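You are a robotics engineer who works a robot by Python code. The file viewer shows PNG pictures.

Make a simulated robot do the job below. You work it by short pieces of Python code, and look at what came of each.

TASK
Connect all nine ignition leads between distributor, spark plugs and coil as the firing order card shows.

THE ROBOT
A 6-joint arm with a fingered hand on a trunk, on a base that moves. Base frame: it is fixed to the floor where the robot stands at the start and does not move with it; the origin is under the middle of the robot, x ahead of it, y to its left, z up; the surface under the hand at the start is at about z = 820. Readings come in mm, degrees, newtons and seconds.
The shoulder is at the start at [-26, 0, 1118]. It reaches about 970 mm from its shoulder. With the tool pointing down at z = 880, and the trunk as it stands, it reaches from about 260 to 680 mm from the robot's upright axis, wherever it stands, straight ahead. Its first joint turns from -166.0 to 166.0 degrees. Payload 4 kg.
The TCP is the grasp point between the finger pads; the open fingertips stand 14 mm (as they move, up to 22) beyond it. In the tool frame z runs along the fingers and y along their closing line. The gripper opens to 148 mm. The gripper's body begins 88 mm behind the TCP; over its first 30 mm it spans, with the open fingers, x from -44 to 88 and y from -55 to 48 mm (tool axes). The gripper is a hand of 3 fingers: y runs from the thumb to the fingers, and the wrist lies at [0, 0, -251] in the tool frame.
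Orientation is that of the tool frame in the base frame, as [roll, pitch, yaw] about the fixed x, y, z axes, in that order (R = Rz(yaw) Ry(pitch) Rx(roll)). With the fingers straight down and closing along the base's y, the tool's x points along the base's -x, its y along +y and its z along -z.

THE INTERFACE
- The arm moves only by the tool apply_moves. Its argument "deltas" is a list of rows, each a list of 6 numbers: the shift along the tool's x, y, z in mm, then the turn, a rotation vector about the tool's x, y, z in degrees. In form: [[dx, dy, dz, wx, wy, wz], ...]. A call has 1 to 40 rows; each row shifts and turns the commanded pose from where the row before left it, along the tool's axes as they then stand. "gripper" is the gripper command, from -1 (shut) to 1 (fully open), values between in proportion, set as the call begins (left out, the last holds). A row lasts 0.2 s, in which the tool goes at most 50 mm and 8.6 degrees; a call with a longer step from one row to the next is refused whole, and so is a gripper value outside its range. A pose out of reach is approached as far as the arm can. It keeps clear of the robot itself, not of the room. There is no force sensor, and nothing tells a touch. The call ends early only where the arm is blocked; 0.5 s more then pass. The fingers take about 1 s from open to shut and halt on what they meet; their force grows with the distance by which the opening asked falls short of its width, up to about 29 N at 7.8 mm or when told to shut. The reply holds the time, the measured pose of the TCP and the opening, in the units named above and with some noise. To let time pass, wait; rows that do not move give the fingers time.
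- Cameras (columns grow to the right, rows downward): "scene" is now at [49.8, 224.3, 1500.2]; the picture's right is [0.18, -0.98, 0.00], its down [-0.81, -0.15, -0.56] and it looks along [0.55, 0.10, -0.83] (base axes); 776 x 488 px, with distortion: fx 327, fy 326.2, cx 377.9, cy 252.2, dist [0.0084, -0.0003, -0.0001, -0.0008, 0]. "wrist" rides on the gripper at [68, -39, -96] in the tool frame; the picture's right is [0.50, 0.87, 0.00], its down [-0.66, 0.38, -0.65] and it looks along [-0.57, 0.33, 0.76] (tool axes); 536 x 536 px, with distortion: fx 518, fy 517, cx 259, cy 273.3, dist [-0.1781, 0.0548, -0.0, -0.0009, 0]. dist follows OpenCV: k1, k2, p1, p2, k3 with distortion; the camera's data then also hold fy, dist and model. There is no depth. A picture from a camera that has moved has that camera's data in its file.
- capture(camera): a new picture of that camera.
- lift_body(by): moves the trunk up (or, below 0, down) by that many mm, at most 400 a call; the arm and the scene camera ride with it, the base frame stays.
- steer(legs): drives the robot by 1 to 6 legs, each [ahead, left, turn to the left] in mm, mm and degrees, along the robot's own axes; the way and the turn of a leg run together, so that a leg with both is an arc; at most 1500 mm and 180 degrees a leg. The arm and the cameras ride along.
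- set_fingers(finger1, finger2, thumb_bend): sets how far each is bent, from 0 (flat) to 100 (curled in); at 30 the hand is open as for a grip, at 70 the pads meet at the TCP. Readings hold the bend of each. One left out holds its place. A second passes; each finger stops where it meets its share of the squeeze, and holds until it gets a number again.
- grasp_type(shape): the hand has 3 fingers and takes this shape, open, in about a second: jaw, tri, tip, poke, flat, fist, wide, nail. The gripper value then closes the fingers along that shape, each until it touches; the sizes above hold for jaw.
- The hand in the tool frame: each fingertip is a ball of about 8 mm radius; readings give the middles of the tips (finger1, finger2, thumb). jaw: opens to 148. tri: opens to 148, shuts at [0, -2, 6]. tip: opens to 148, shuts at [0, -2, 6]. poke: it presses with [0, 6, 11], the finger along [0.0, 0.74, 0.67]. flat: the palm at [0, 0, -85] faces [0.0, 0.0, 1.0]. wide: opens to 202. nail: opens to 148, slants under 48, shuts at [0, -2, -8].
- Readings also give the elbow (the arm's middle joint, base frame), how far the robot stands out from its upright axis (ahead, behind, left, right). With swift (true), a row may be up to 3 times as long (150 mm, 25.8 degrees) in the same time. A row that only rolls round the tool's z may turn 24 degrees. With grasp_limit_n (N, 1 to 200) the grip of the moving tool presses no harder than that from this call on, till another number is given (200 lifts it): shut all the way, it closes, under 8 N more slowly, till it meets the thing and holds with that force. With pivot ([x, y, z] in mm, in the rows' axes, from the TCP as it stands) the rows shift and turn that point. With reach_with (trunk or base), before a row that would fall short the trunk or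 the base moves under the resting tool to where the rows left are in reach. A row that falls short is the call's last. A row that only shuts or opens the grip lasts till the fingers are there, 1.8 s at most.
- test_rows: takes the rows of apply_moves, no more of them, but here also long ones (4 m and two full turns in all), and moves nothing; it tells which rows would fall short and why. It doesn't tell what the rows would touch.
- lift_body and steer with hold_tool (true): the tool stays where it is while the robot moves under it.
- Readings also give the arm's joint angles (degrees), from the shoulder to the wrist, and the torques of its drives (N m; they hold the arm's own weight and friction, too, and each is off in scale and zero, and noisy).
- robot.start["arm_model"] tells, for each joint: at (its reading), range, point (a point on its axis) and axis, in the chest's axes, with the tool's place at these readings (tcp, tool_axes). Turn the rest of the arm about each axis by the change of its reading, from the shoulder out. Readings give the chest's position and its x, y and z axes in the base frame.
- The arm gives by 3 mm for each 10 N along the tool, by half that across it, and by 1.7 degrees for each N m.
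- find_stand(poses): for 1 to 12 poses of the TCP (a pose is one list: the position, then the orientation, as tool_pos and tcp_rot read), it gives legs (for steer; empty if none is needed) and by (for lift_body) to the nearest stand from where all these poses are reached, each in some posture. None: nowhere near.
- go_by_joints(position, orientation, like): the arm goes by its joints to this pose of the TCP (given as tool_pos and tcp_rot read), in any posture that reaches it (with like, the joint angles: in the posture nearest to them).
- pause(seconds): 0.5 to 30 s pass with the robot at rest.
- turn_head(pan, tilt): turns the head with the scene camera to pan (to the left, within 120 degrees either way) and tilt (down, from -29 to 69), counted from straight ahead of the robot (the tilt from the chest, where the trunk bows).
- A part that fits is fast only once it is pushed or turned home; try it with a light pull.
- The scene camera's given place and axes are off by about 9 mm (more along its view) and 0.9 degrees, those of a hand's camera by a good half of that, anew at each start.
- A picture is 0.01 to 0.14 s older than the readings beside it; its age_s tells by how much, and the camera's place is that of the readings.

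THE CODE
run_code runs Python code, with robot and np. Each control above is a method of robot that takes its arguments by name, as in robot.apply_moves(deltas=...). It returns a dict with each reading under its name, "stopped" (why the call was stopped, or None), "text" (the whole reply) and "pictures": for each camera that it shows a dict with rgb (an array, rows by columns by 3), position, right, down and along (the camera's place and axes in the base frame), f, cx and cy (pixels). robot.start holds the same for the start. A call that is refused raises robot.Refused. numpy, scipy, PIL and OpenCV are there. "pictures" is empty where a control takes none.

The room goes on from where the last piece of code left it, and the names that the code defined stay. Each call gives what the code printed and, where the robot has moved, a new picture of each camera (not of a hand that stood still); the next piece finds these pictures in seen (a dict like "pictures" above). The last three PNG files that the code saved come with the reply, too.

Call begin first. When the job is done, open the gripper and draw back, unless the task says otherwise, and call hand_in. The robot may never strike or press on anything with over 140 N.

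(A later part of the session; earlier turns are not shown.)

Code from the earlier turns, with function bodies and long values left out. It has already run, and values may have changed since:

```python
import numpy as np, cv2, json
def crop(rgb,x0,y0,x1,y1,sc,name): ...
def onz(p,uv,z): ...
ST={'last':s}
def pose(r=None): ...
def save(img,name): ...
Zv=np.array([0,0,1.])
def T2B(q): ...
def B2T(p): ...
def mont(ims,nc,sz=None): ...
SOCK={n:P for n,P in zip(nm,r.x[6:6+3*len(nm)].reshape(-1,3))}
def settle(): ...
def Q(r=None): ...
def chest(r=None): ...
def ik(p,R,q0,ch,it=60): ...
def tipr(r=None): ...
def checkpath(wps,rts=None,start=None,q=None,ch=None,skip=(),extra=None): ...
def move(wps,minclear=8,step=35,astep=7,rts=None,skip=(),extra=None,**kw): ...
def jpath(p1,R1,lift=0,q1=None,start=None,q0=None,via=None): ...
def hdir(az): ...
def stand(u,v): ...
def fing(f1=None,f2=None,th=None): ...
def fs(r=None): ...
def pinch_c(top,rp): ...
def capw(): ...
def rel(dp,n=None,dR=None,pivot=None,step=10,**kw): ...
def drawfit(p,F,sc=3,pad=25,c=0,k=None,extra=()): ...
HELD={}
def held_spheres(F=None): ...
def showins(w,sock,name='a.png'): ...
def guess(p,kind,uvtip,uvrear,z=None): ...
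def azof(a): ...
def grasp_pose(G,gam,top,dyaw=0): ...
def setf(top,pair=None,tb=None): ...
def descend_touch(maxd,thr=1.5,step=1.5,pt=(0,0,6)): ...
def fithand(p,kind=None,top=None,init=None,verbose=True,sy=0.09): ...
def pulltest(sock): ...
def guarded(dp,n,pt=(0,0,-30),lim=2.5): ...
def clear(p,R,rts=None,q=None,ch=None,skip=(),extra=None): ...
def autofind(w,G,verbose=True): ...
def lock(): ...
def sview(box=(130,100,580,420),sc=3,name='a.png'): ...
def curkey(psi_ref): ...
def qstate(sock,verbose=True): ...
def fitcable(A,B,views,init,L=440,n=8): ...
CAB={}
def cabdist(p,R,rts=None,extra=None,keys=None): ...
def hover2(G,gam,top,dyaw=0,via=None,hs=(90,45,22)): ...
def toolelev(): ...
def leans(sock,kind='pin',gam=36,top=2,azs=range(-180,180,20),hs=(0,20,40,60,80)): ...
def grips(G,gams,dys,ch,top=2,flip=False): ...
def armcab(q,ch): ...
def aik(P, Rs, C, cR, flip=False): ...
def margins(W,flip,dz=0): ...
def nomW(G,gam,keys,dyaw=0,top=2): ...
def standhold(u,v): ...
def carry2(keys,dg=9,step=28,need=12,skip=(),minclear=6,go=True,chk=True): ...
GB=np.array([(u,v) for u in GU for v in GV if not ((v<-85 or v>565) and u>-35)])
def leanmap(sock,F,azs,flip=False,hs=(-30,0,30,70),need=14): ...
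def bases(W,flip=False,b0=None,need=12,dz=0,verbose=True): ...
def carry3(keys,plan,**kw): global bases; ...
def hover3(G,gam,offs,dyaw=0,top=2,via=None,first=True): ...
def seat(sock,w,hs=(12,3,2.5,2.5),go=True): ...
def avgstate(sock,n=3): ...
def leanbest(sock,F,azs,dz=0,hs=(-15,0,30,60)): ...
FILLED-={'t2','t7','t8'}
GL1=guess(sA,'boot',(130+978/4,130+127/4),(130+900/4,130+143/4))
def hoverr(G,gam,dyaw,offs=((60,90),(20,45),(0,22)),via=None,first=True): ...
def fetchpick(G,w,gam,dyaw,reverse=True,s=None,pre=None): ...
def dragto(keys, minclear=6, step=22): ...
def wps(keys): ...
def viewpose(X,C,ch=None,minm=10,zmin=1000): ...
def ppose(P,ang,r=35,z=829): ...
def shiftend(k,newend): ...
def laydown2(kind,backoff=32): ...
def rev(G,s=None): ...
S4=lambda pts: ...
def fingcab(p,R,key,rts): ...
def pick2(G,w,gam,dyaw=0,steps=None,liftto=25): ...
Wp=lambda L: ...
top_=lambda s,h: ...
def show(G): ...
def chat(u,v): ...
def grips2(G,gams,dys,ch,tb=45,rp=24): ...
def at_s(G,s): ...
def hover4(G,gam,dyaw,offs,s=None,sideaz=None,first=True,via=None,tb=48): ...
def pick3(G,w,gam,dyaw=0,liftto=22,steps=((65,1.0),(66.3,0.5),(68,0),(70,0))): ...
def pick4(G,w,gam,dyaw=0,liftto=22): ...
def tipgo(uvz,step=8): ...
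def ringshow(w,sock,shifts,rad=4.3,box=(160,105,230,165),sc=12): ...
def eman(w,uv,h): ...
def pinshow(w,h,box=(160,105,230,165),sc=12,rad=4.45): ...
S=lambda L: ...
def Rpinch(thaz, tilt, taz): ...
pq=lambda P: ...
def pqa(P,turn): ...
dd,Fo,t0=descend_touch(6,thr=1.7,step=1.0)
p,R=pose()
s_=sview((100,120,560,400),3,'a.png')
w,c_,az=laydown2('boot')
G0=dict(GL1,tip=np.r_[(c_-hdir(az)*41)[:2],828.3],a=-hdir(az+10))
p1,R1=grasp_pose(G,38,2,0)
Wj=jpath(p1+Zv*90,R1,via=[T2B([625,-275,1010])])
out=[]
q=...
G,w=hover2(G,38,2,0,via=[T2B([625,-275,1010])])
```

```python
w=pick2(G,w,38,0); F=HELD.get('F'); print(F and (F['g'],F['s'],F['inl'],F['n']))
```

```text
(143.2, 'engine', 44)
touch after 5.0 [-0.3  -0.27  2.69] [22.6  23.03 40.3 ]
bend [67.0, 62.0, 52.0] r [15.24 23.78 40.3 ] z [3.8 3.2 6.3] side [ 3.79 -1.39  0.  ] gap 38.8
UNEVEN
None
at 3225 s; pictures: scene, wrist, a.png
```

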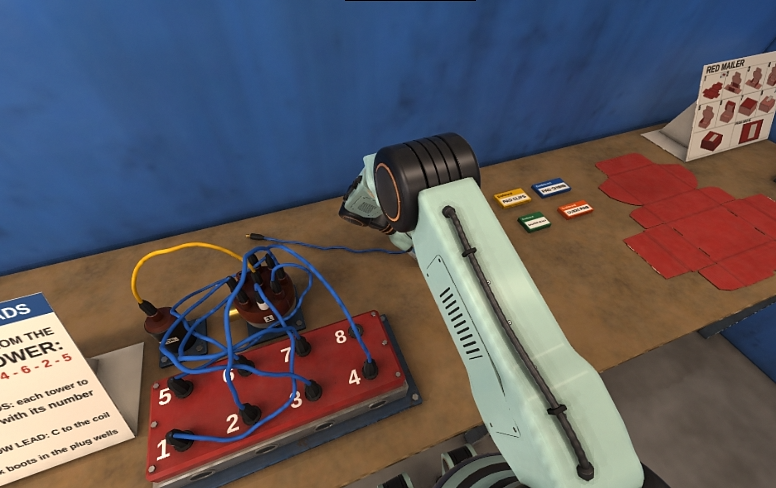

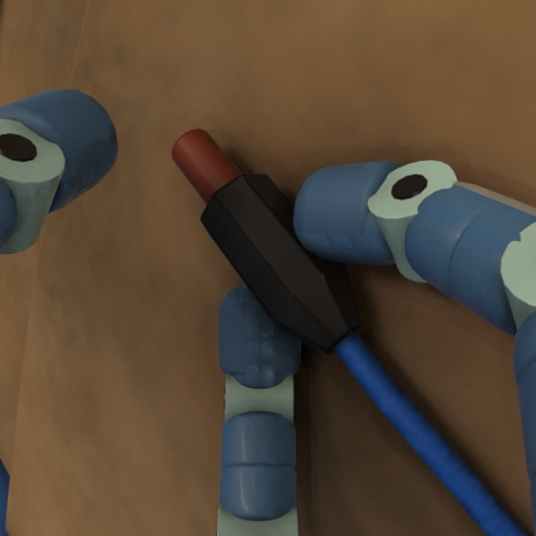

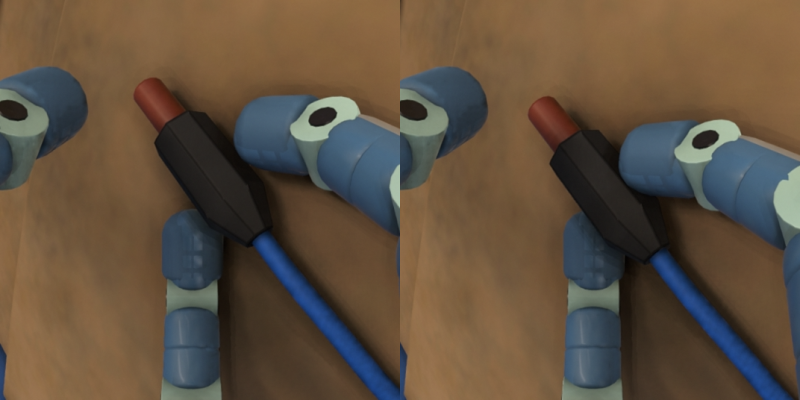

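```python
rel([0,0,2]); fing(59,59,None); rel([0,0,16],step=6); settle(); fing(54,54,None); fing(58,58,None); settle(); fs()
w=capw(); G=autofind(w,G)
G,w=hover4(G,38,0,[(0,18)],sideaz=0,first=False,tb=52); assert G['inl']>0.85*G['n']
pick4(G,w,38,0)
```

```text
bend [57.0, 57.0, 52.0] r [32.4  32.17 40.3 ] z [5.6 5.8 6.3] side [0.12 0.68 0.  ] gap 48.2
boot tip [ 626.87 -290.03  827.46] az -108.8 pitch -0.1 roll 1 n 104 102 rms 0.30
  cab {} (149.0, 'engine', 41)
boot tip [ 627.51 -291.    827.59] az -109.0 pitch 0.1 roll 1 n 106 103 rms 0.30
(142.0, 'in_t2', 43)
touch after 6.0 [ 1.05 -1.47  4.25] [23.52 21.57 40.3 ] tips z [828.2  828.91]
bend [63.0, 64.0, 52.0] r [18.06 17.29 40.3 ] z [8.7 9.1 6.3] side [-0.73  2.25  0.  ] gap 36.7
bend [63.0, 64.0, 52.0] r [18.06 17.29 40.3 ] z [8.7 9.1 6.3] side [-0.73  2.25  0.  ] gap 37.1
at 3247 s; pictures: scene, wrist, a.png
```

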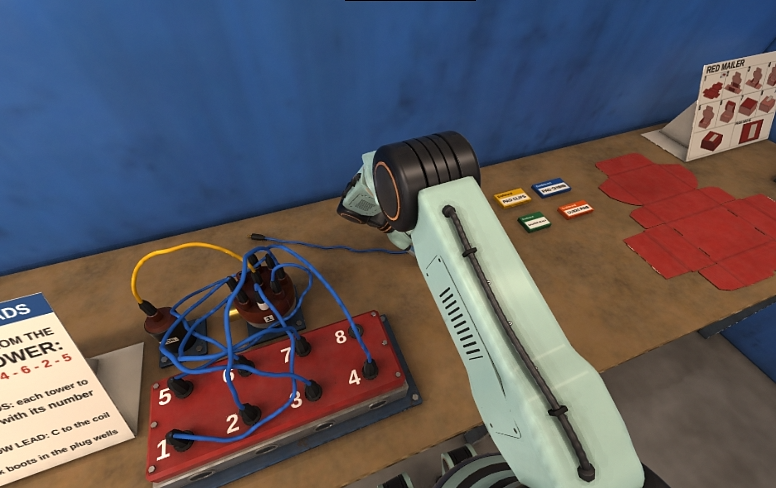

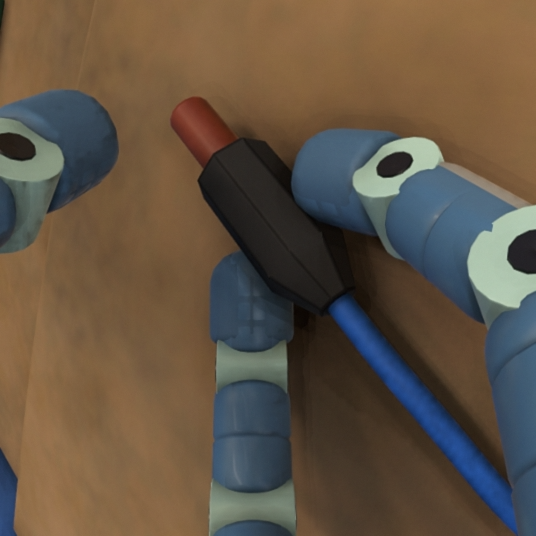

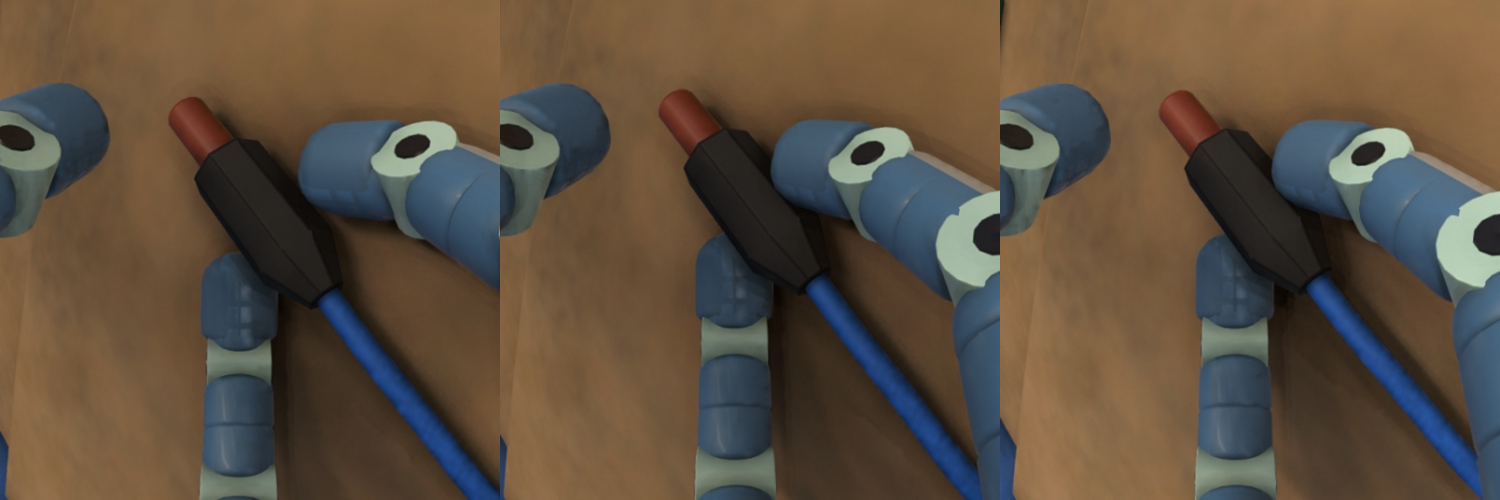

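```python
fing(70.5,70.5,None); rel([0,0,16],step=8); settle(); fs(); w=capw(); HELD['F']=fithand(w); F=HELD['F']
assert F['inl']>0.8*F['n'] and abs(tipr()[0]-tipr()[1])<5
lock(); print(curkey(-108))
u8,v8,z8=B2T(SOCK['w8'])
keys=[((615,-270,915),-112,8,5),((545,-190,975),-128,35,30),((490,-80,970),-148,68,55),((u8,v8,z8+20),-163,90,73)]
W,ends=wps(keys); m,q=margins(W,False); print(ends); rts=tipr()
for b in [(120,-80),(80,-80),(40,-80),(0,-80)]:
    j=int(np.argmin(np.linalg.norm(GB-b,axis=1))); print(b,m[j,::2].round(0).astype(int),q[j,-1].round(0),min(armcab(x,chat(*b)) for x in q[j]))
print([(min(cabdist(a,b,rts,held_spheres()).items(),key=lambda x:x[1]),clear(a,b,rts,extra=held_spheres())[:2]) for a,b in W[::3]+W[-1:]])
```

```text
bend [64.0, 65.0, 52.0] r [17.52 15.47 40.3 ] z [9.4 8.2 6.3] side [-3.65  2.81  0.  ] gap 34.1
in hand: tip [ -0.1  -25.65  47.63] gam 39.9 yaw 0.2 s 49.7 off [-1.32  1.06] n 123 119 rms 0.29
thumb 66.7
anchored: tip moved [0.05 0.15 0.13] gam 39.8 78 75 rms 0.29
(array([ 624.15, -295.29,  853.49]), -109.3124138270679, -1.813460187933189, -0.2883345833195108)
[4, 15, 27, 36]
(120, -80) [41 40 38 36 34 32 30 29 29 31 33 35 38 41 44 48 42 33 25] [  10.   10.  130.   53.   55. -141.] (96, '4')
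(80, -80) [36 35 33 30 28 26 24 23 24 26 28 31 34 38 41 46 49 42 34] [   9.   14.  123.   51.   56. -138.] (78, '4')
(40, -80) [27 28 25 22 19 17 16 16 17 19 23 26 30 34 38 43 48 46 38] [   8.   18.  115.   50.   58. -134.] (57, '4')
(0, -80) [-21 -18 -18 -21 -21 -19 -14  -7   4  10  15  20  25  30  34  40  45  49  42] [   8.   23.  107.   49.   60. -130.] (37, '4')
[((5, (134, 40)), (21.6, 'table')), ((5, (164, 40)), (72.9, 'table')), ((4, (198, 40)), (101.8, 'table')), ((5, (206, 26)), (118.9, 'table')), ((5, (204, 4)), (136.0, 'table')), ((5, (204, 4)), (153.0, 'table')), ((4, (188, 4)), (142.5, 'engine')), ((4, (168, 4)), (120.5, 'engine')), ((4, (147, 4)), (95.5, 'engine')), ((4, (124, 4)), (73.9, 'engine')), ((4, (93, 4)), (46.0, 'engine')), ((4, (60, 4)), (33.4, 'engine')), ((4, (25, 4)), (20.0, 'w8')), ((4, (25, 4)), (20.0, 'w8'))]
at 3250 s; pictures: scene, wrist
```

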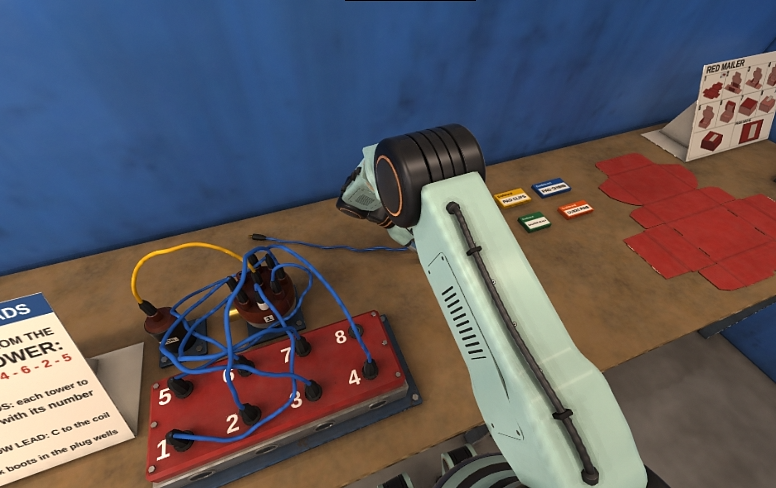

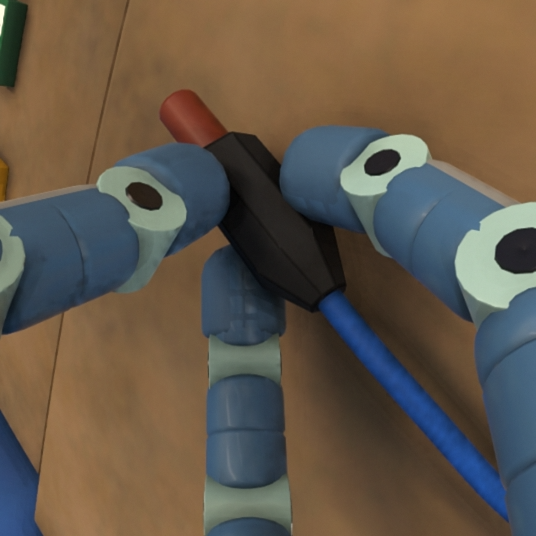

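```python
ok=carry3(keys,[(0,28,(129.,-81.)),(27,37,(50.,-78.))]); print(ok)
if ok: w=qstate('w8'); save(showins(w,'w8',None),'a.png')
```

```text
gam 41.1 yaw 0.3 s 50.3 off 0.8 88 92 side [-2.3  2.8 -0.3] r [17.8 15.5 15.4]
  gam 43.6 yaw 1.8 s 50.0 off 1.4 94 97 side [-1.9  2.8 -0.3] r [15.7 15.5 15.4]
   base [ 54. -75.] tool moved [ 1.2 -0.6  1. ] None
  gam 45.3 yaw 3.3 s 49.8 off 1.6 90 100 side [-1.9  2.8 -0.3] r [15.7 15.5 15.4]
  gam 45.4 yaw 4.4 s 49.8 off 1.7 84 90 side [-1.9  2.8 -0.3] r [15.7 15.5 15.4]
True
g 45.4 yaw 4.4 s 49.8 off 1.7 83 90 e [-1.74 -5.15 19.68] tilt [-3.8 -5.6] rings 1 cpu 1.1 0.0
at 3265 s; pictures: scene, wrist, b.png, a.png
```

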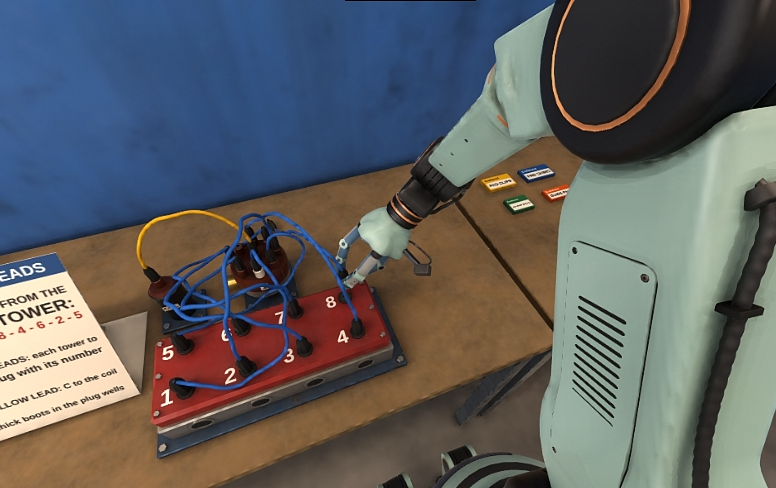

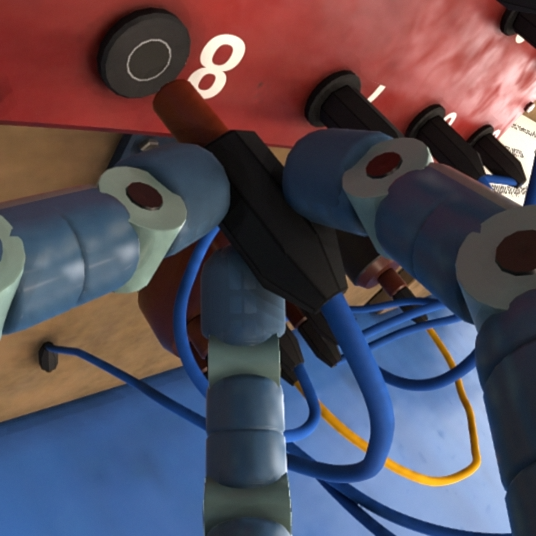

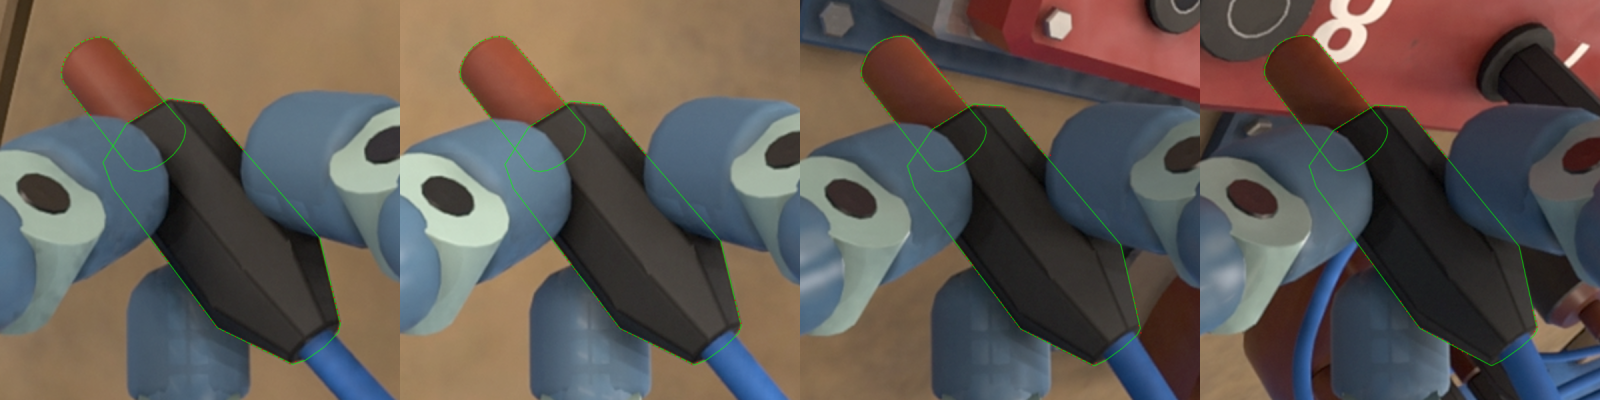

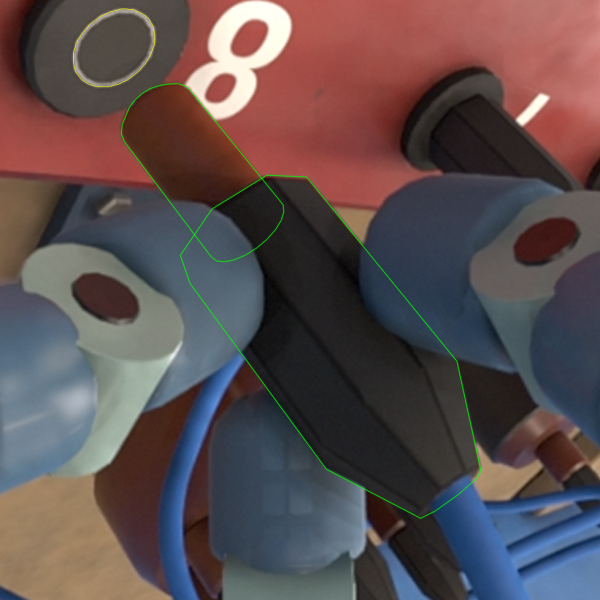

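```python
w=seat('w8',w)
```

```text
g 45.5 yaw 4.5 s 49.8 off 1.8 79 87 e [-1.27  0.16 12.07] tilt [-0.54 -0.01] rings 1 cpu 1.6 0.0
g 45.2 yaw 4.4 s 49.9 off 1.8 78 89 e [0.05 1.79 2.23] tilt [0.19 0.43] rings 1 cpu 1.6 0.1
g 45.4 yaw 4.7 s 49.8 off 1.8 76 88 e [-0.45 -1.22  2.81] tilt [-0.28  0.28] rings 1 cpu 1.5 0.1
g 45.4 yaw 4.6 s 49.9 off 1.8 77 90 e [-0.43 -0.74  3.26] tilt [-0.09  0.28] rings 1 cpu 1.4 0.0
HOME
-0.7:-0.3N(0.1) 0.9:-0.5N(0.4) 4.9:-0.2N(0.2) 6.7:0.2N(0.7) 8.6:2.0N(0.9) 9.6:4.1N(1.1) 12.6:4.2N(1.3) 16.3:4.6N(1.3) 16.6:6.6N(1.4) 16.8:8.0N(2.0) 17.3:9.4N(1.2) 17.1:10.7N(1.3) 18.9:11.8N(1.3) 22.0:9.2N(0.8) 23.5:8.9N(1.4) 25.8:9.7N(0.9) 25.0:12.8N(1.3)
F [ 1.03 -0.84 12.77] e [  1.32  -0.2  -24.96] g 45.6 s 47.3 46 47 rings 0
bend [63.0, 63.0, 65.0] r [18.02 18.21 15.2 ] z [8.9 9.7 4.7] side [ 2.41  0.47 -0.3 ] gap 15.0
at 3287 s; pictures: scene, wrist, a.png, b.png
```

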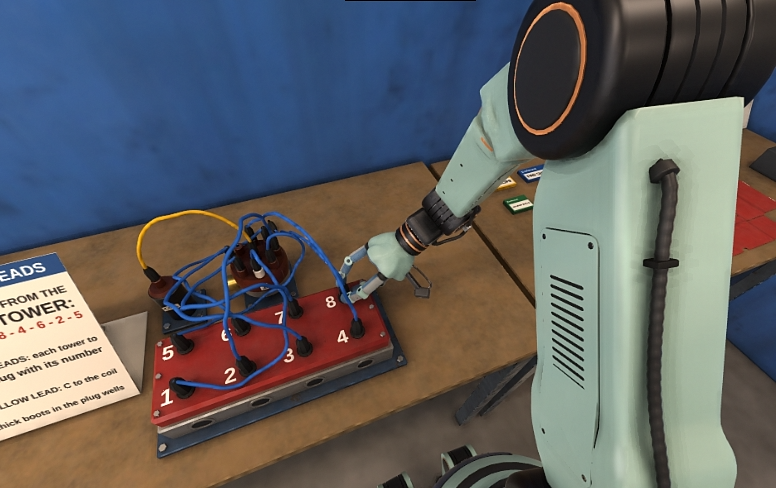

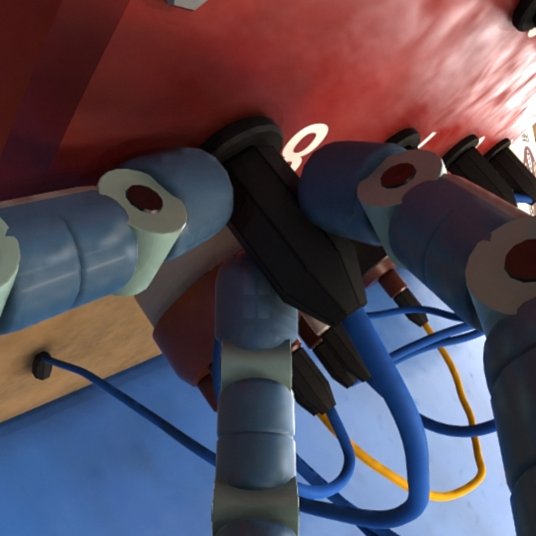

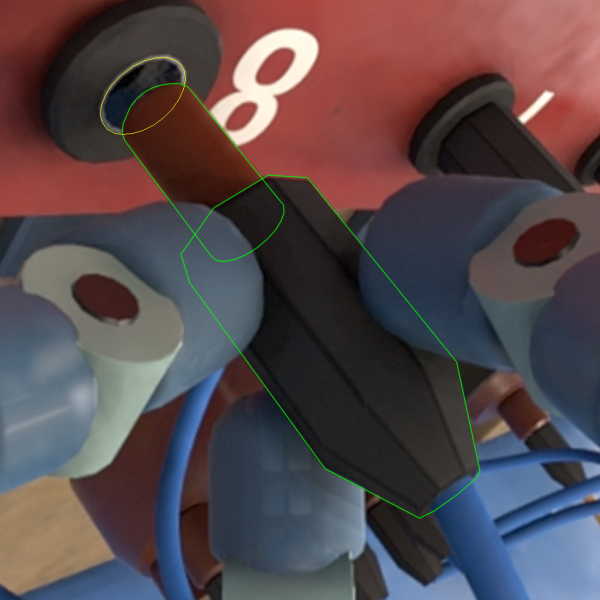

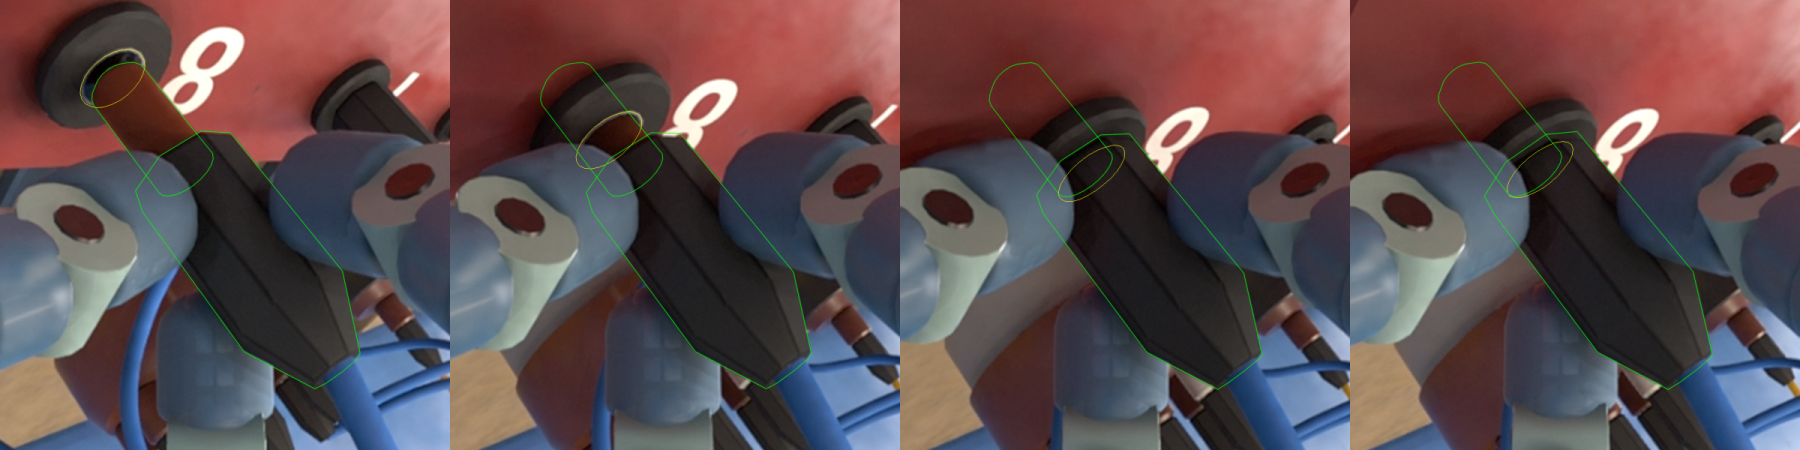

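```python
ok=pulltest('w8')
if ok:
    rel([0,0,1.2]); fing(60,60,64); settle(); FILLED.add('w8'); HELD.pop('F',None); fs()
    p,R=pose(); g=guarded(Zv*20,3,lim=3.5); print(g)
    if g: g=guarded(-R[:,2]*50+Zv*5,3,lim=4); print(g)
    if g: fing(52,52,52); g=guarded(-R[:,2]*50,2,lim=4); print(g)
wc=capw(); s1=sview((130,150,450,420),4,'a.png')
```

```text
pull 25.2:6.8N 25.7:0.6N 25.9:-2.1N 26.9:-3.8N holds | now 24.8:3.8N
bend [60.0, 60.0, 65.0] r [26.13 26.25 19.4 ] z [6.4 6.  5.9] side [ 0.85  0.73 -0.5 ] gap 24.2
True
True
True
at 3306 s; pictures: scene, wrist, a.png
```

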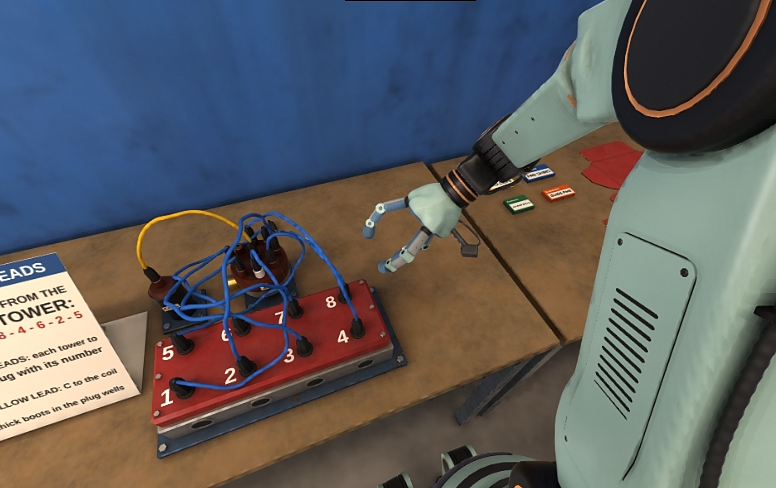

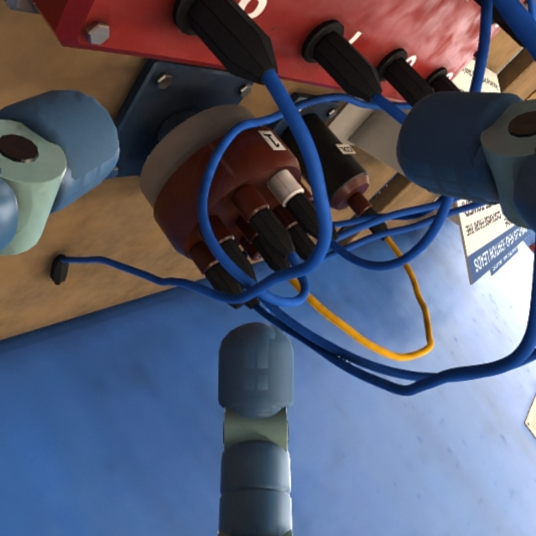

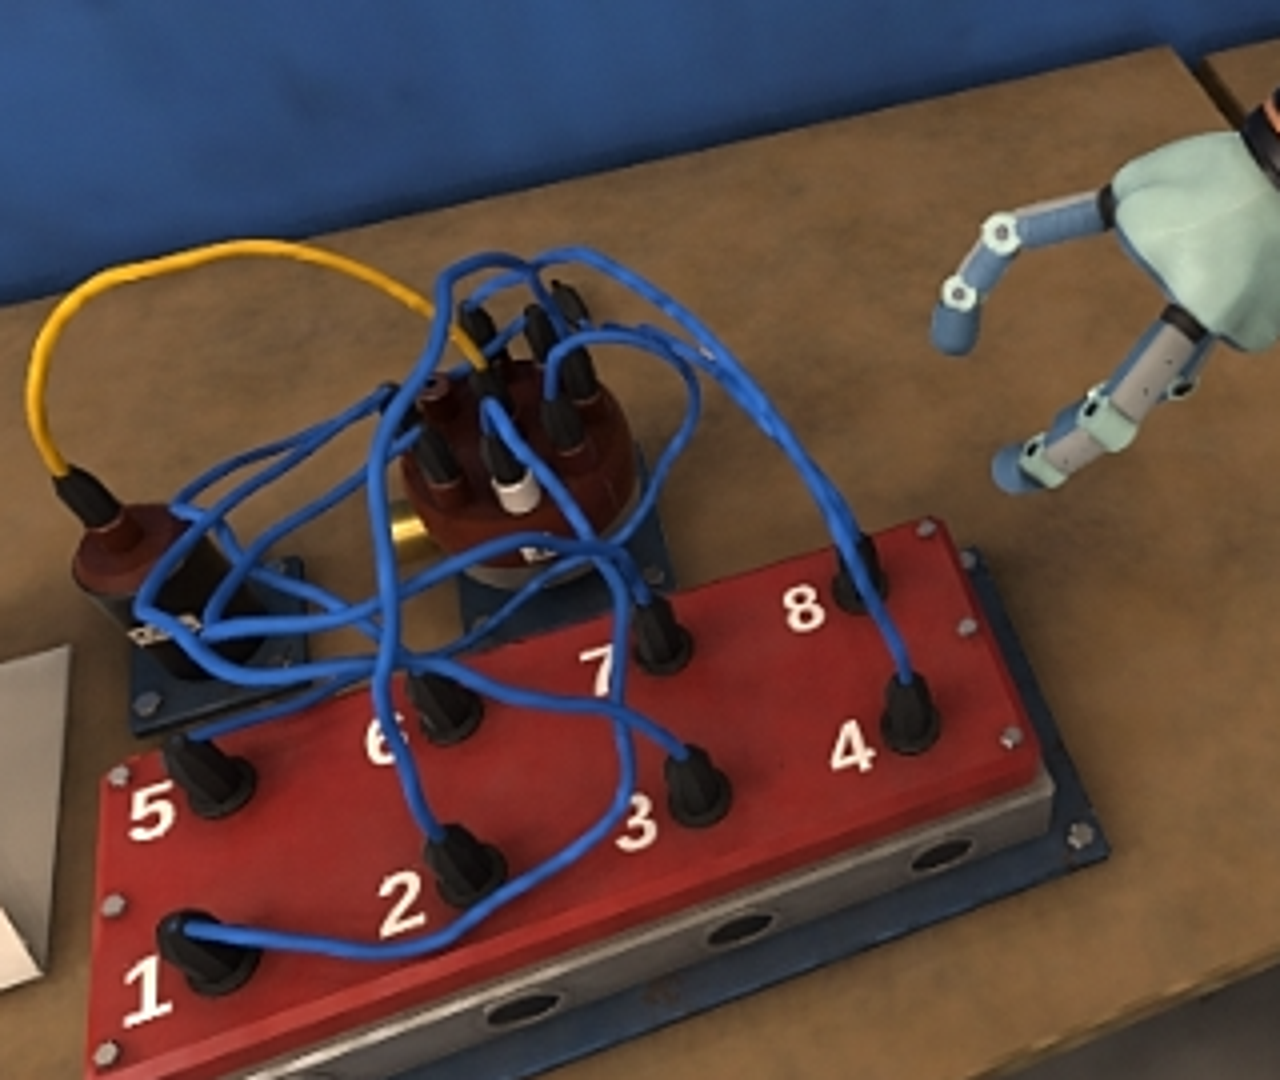

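```python
p,R=pose(); move([(p+T2B([60,-60,90]),R)],step=30); stand(122,-74); setf(2,45,45); settle()
wd=capw(); crop(wd['rgb'],0,0,300,220,4,'a.png'); print(B2T(pose()[0]))
```

```text
base (array([118.32, -75.85]), 0.0) None
[ 579.78 -111.16 1134.  ]
at 3310 s; pictures: scene, wrist, a.png
```

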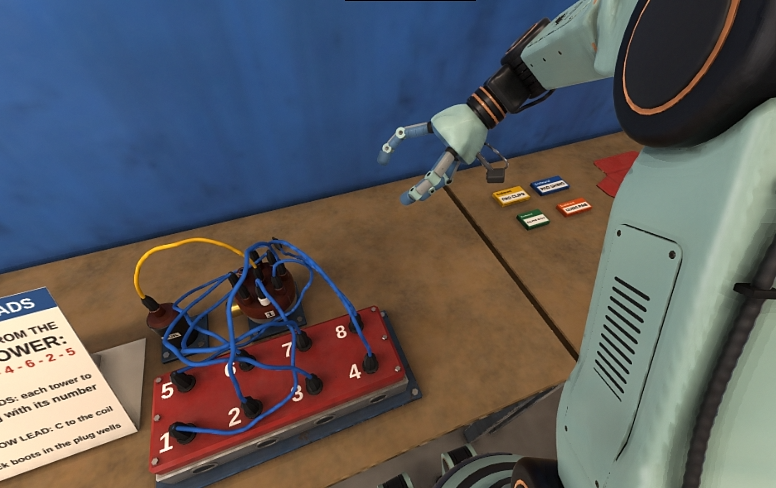

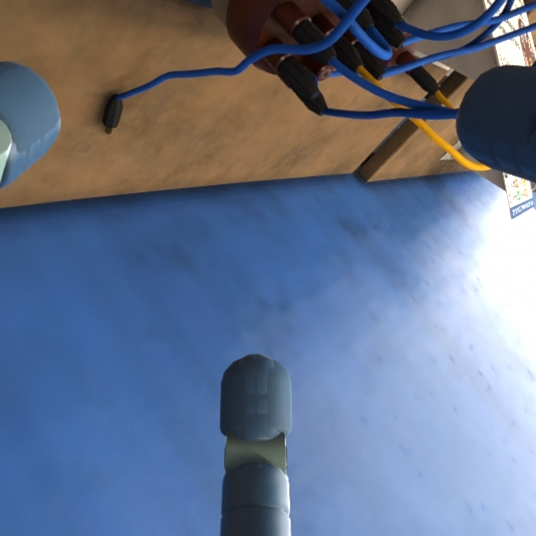

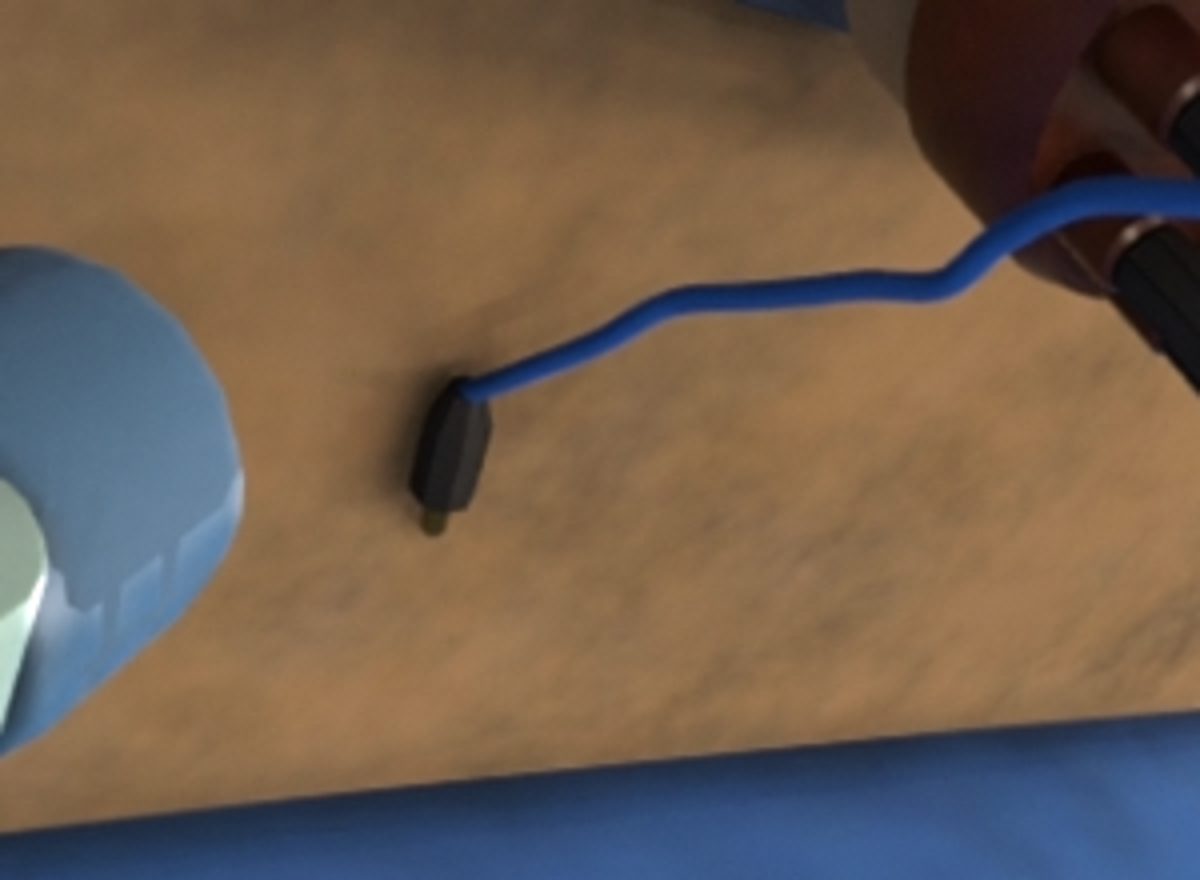

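```python
GP=autofind(wd,guess(wd,'pin',(433/4,532/4),(463/4,380/4))); print(show(GP))
S=lambda L:[(130+x/4,150+y/4) for x,y in L]
CAB[8]=fitcable(top_('w8',43),B2T(GP['tip']-GP['a']*50),[(s1,S([(855,535),(820,490),(770,425),(720,372),(680,350),(645,332),(600,326)])),(wc,[(270,75),(295,118),(315,175),(326,225),(315,262),(280,277),(240,298),(215,295),(185,283),(160,281),(105,261),(66,259)]),(wd,[(x/4,y/4) for x,y in [(470,390),(600,340),(690,298),(860,285),(940,285),(1020,222),(1110,195),(1200,198)]]+[(335,35),(355,10)])],[(480,38,1010),(560,55,1010),(640,75,960),(720,100,880)])
grips2(GP,(38,44),(0,10,20,28),chest(),tb=48,rp=22)
```

```text
pin tip [831.24 146.76 826.01] az 14.0 pitch -1.4 roll -15 n 21 21 rms 0.16
('pin', array([831., 147., 826.]), 14)
px rms 1.1 len 447
[(455, 30, 967), (470, 41, 1001), (497, 56, 1023), (529, 70, 1020), (565, 84, 1007), (598, 97, 995), (625, 103, 965), (656, 115, 942), (684, 123, 914), (712, 126, 882), (745, 131, 856), (778, 134, 830)]
0 38 no ik
0 44 no ik
10 38 no ik
10 44 [-15.  51.  89. 156.  14.  15.] (13.0, 'in_t2', 40) {5: (7, 40), 2: (15, 40), 8: (-10, 40)} arm (-10, '8')
20 38 [-11.  52.  90. 136.  25.  25.] (44.7, 'dist', 29) {5: (22, 40), 8: (-8, 14)} arm (15, '5')
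20 44 [-12.  51.  86. 121.  17.  41.] (43.0, 'in_t2', 40) {8: (-9, 14)} arm (18, '8')
28 38 [ -8.  53.  86. 117.  29.  36.] (53.9, 'dist', 30) {8: (-3, 13)} arm (39, '5')
28 44 [ -9.  53.  83. 101.  22.  53.] (56.3, 'dist', 30) {8: (-10, 13)} arm (41, '4')
at 3310 s; pictures: none, as the robot has not moved
```

```python
p,R=grasp_pose(GP,40,2,21); t=p+Zv*110+hdir(-55)*50; via=[T2B([680,-140,1110]),T2B([780,-40,1020])]
Wj=jpath(t,R,via=via); q=Q(); out=[]
for a,b in Wj: q,_=ik(a,b,q,chest()); out.append((min(cabdist(a,b).values())[0],armcab(q,chest())[0]))
print(out,checkpath(Wj)); assert min(min(x) for x in out)>20
GP,w=hover4(GP,40,21,[(50,110),(22,48)],sideaz=-55,via=via); print(show(GP))
```

```text
[(181, 322), (196, 318), (217, 314), (234, 307), (214, 294), (194, 279), (176, 263), (163, 245), (157, 227), (150, 208), (147, 185), (124, 162), (96, 138), (75, 114), (68, 90)] {'ok': True, 'qm': 30.3, 'clear': (75.4, 'wall', 16), 'q': array([-6.57, 41.87, 85.77, 94.34, 20.96, 65.31]), 'dq': np.float64(4.5)}
  cab {} (78.0, 'wall', 16)
pin tip [829.94 148.96 825.29] az 15.7 pitch -2.0 roll 0 n 68 67 rms 0.20
  cab {8: (14, 12)} (68.5, 'dist', 29)
pin tip [830.22 149.44 825.08] az 15.6 pitch -1.0 roll 6 n 81 73 rms 0.47
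('pin', array([830., 149., 825.]), 16)
at 3324 s; pictures: scene, wrist, a.png
```

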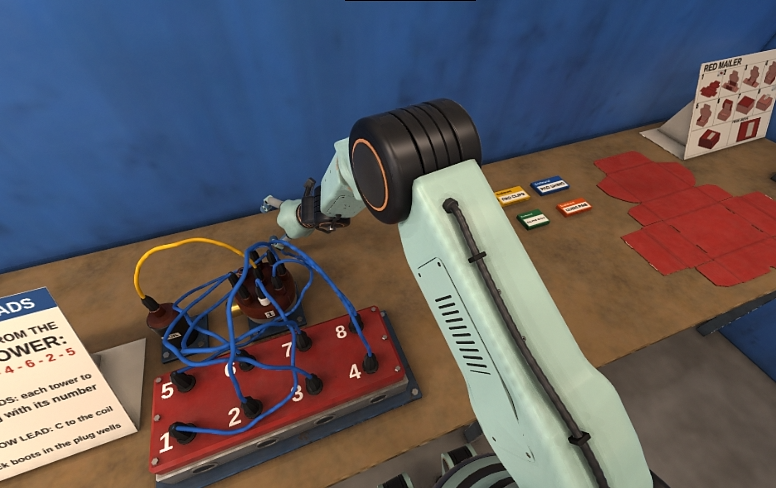

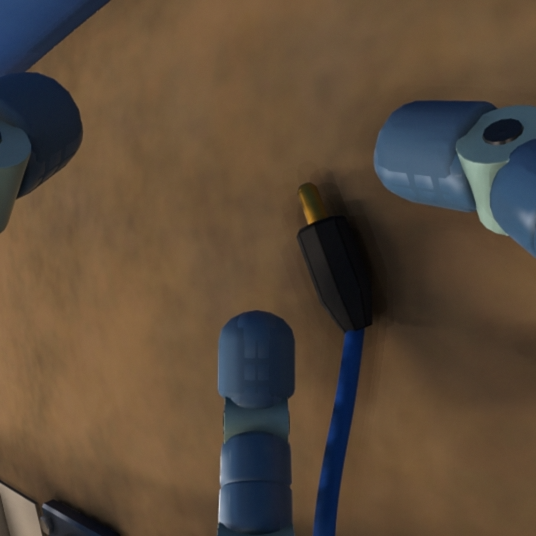

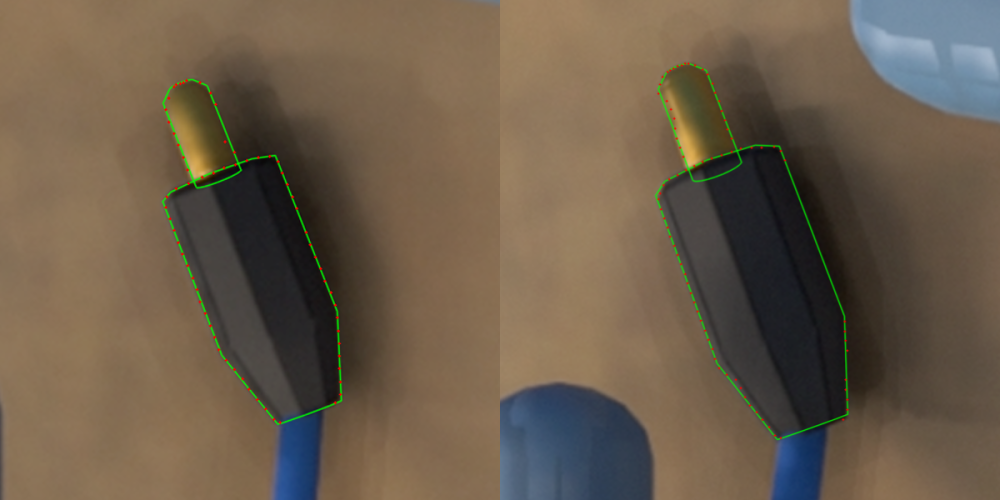

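```python
GP,w=hover4(GP,40,18,[(0,42),(0,19)],sideaz=-55,first=False); print(show(GP),Q()); s_=sview((130,130,450,400),3,'b.png')
```

```text
cab {8: (11, 29)} (43.3, 'dist', 29)
pin tip [830.47 148.48 825.86] az 15.2 pitch -1.1 roll 1 n 77 72 rms 0.36
  cab {8: (-1, 29)} (43.4, 'in_t2', 40)
pin tip [830.2  148.97 826.17] az 15.1 pitch -1.1 roll 1 n 88 81 rms 0.40
('pin', array([830., 149., 826.]), 15) [-11.5  49.4  90.1 132.6  21.7  29.7]
at 3328 s; pictures: scene, wrist, a.png, b.png
```

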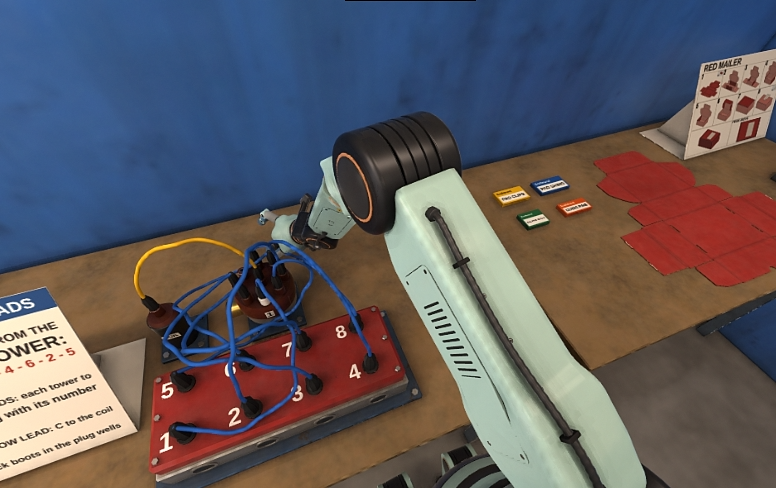

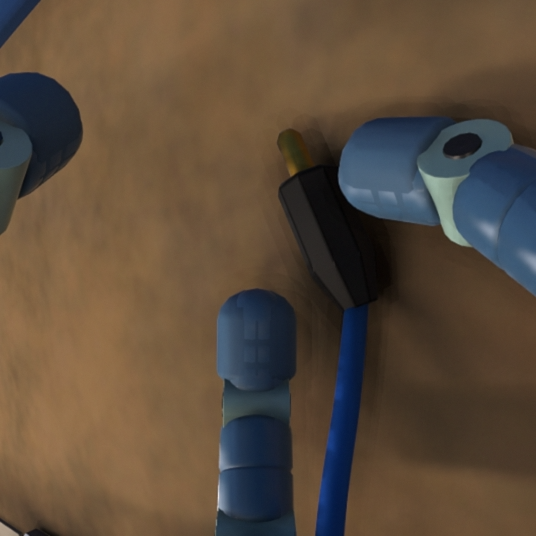

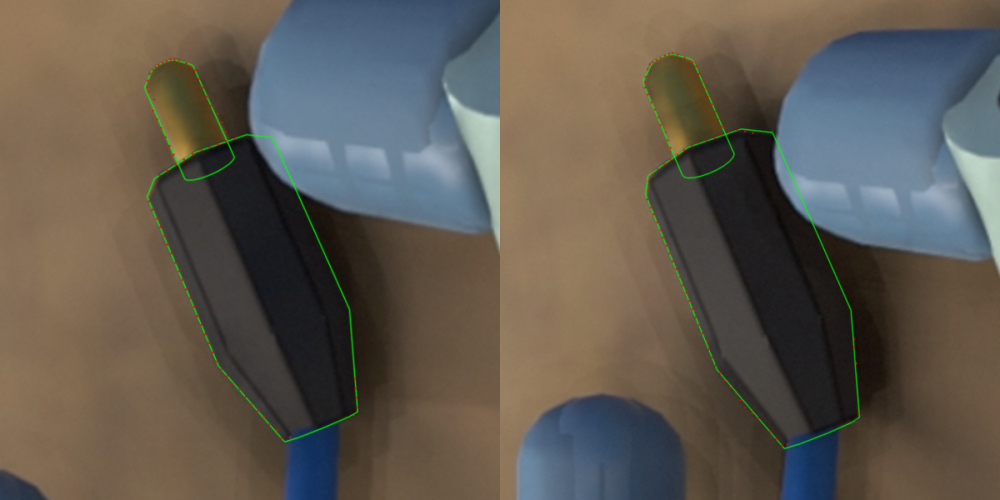

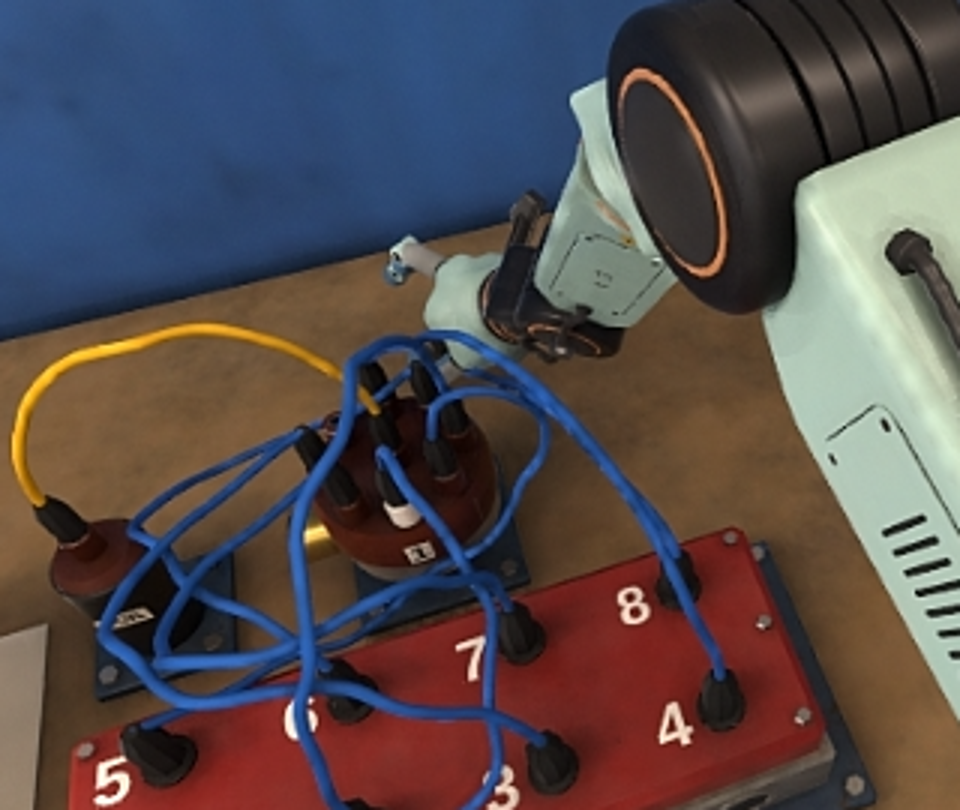

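```python
p,R=grasp_pose(at_s(GP,31),39,2,18); dR=R@w['cR'].T; d=p-w['cp']
rel(d+Zv*12,dR=dR); settle(); ims=[capw()['rgb']]; print(tipr())
dd,Fo,t0=descend_touch(14,thr=1.7,step=1.2); p,R=pose(); print(dd,Fo,tipr(),'tips z',(np.array(ST['last']['fingertips'])@R.T+p)[:2,2]); w=capw(); ims.append(w['rgb']); GP=autofind(w,GP)
rel([0,0,1.0]); fing(63.6,63.6,None); settle(); fs(); w=capw(); ims.append(w['rgb']); save(mont(ims,3,(536,536)),'a.png')
GP=autofind(w,dict(GP,a=hdir(azof(GP['a'])+6))); p,R=pose(); cc=p+R@pinch_c(2,17); print('s',(GP['tip']-cc)@GP['a'],'side',(GP['tip']-cc)@np.cross(Zv,GP['a']),'hand',azof(R[:,2]))
```

```text
[28.43 28.73 49.1 ]
10.799999999999999 [1.34 0.54 1.94] [27.94 28.56 49.1 ] tips z [828.76 828.31]
pin tip [830.35 147.94 827.21] az 14.5 pitch -1.1 roll -8 n 87 72 rms 0.66
bend [66.0, 64.0, 48.0] r [16.73 18.9  49.1 ] z [4.7 7.1 5.7] side [-1.23  0.06  0.4 ] gap 43.2
pin tip [830.4  153.17 828.11] az 20.4 pitch -0.3 roll -2 n 82 79 rms 0.40
s 30.996721809659572 side -0.61775249678829 hand 33.1351335126676
at 3341 s; pictures: scene, wrist, a.png
```

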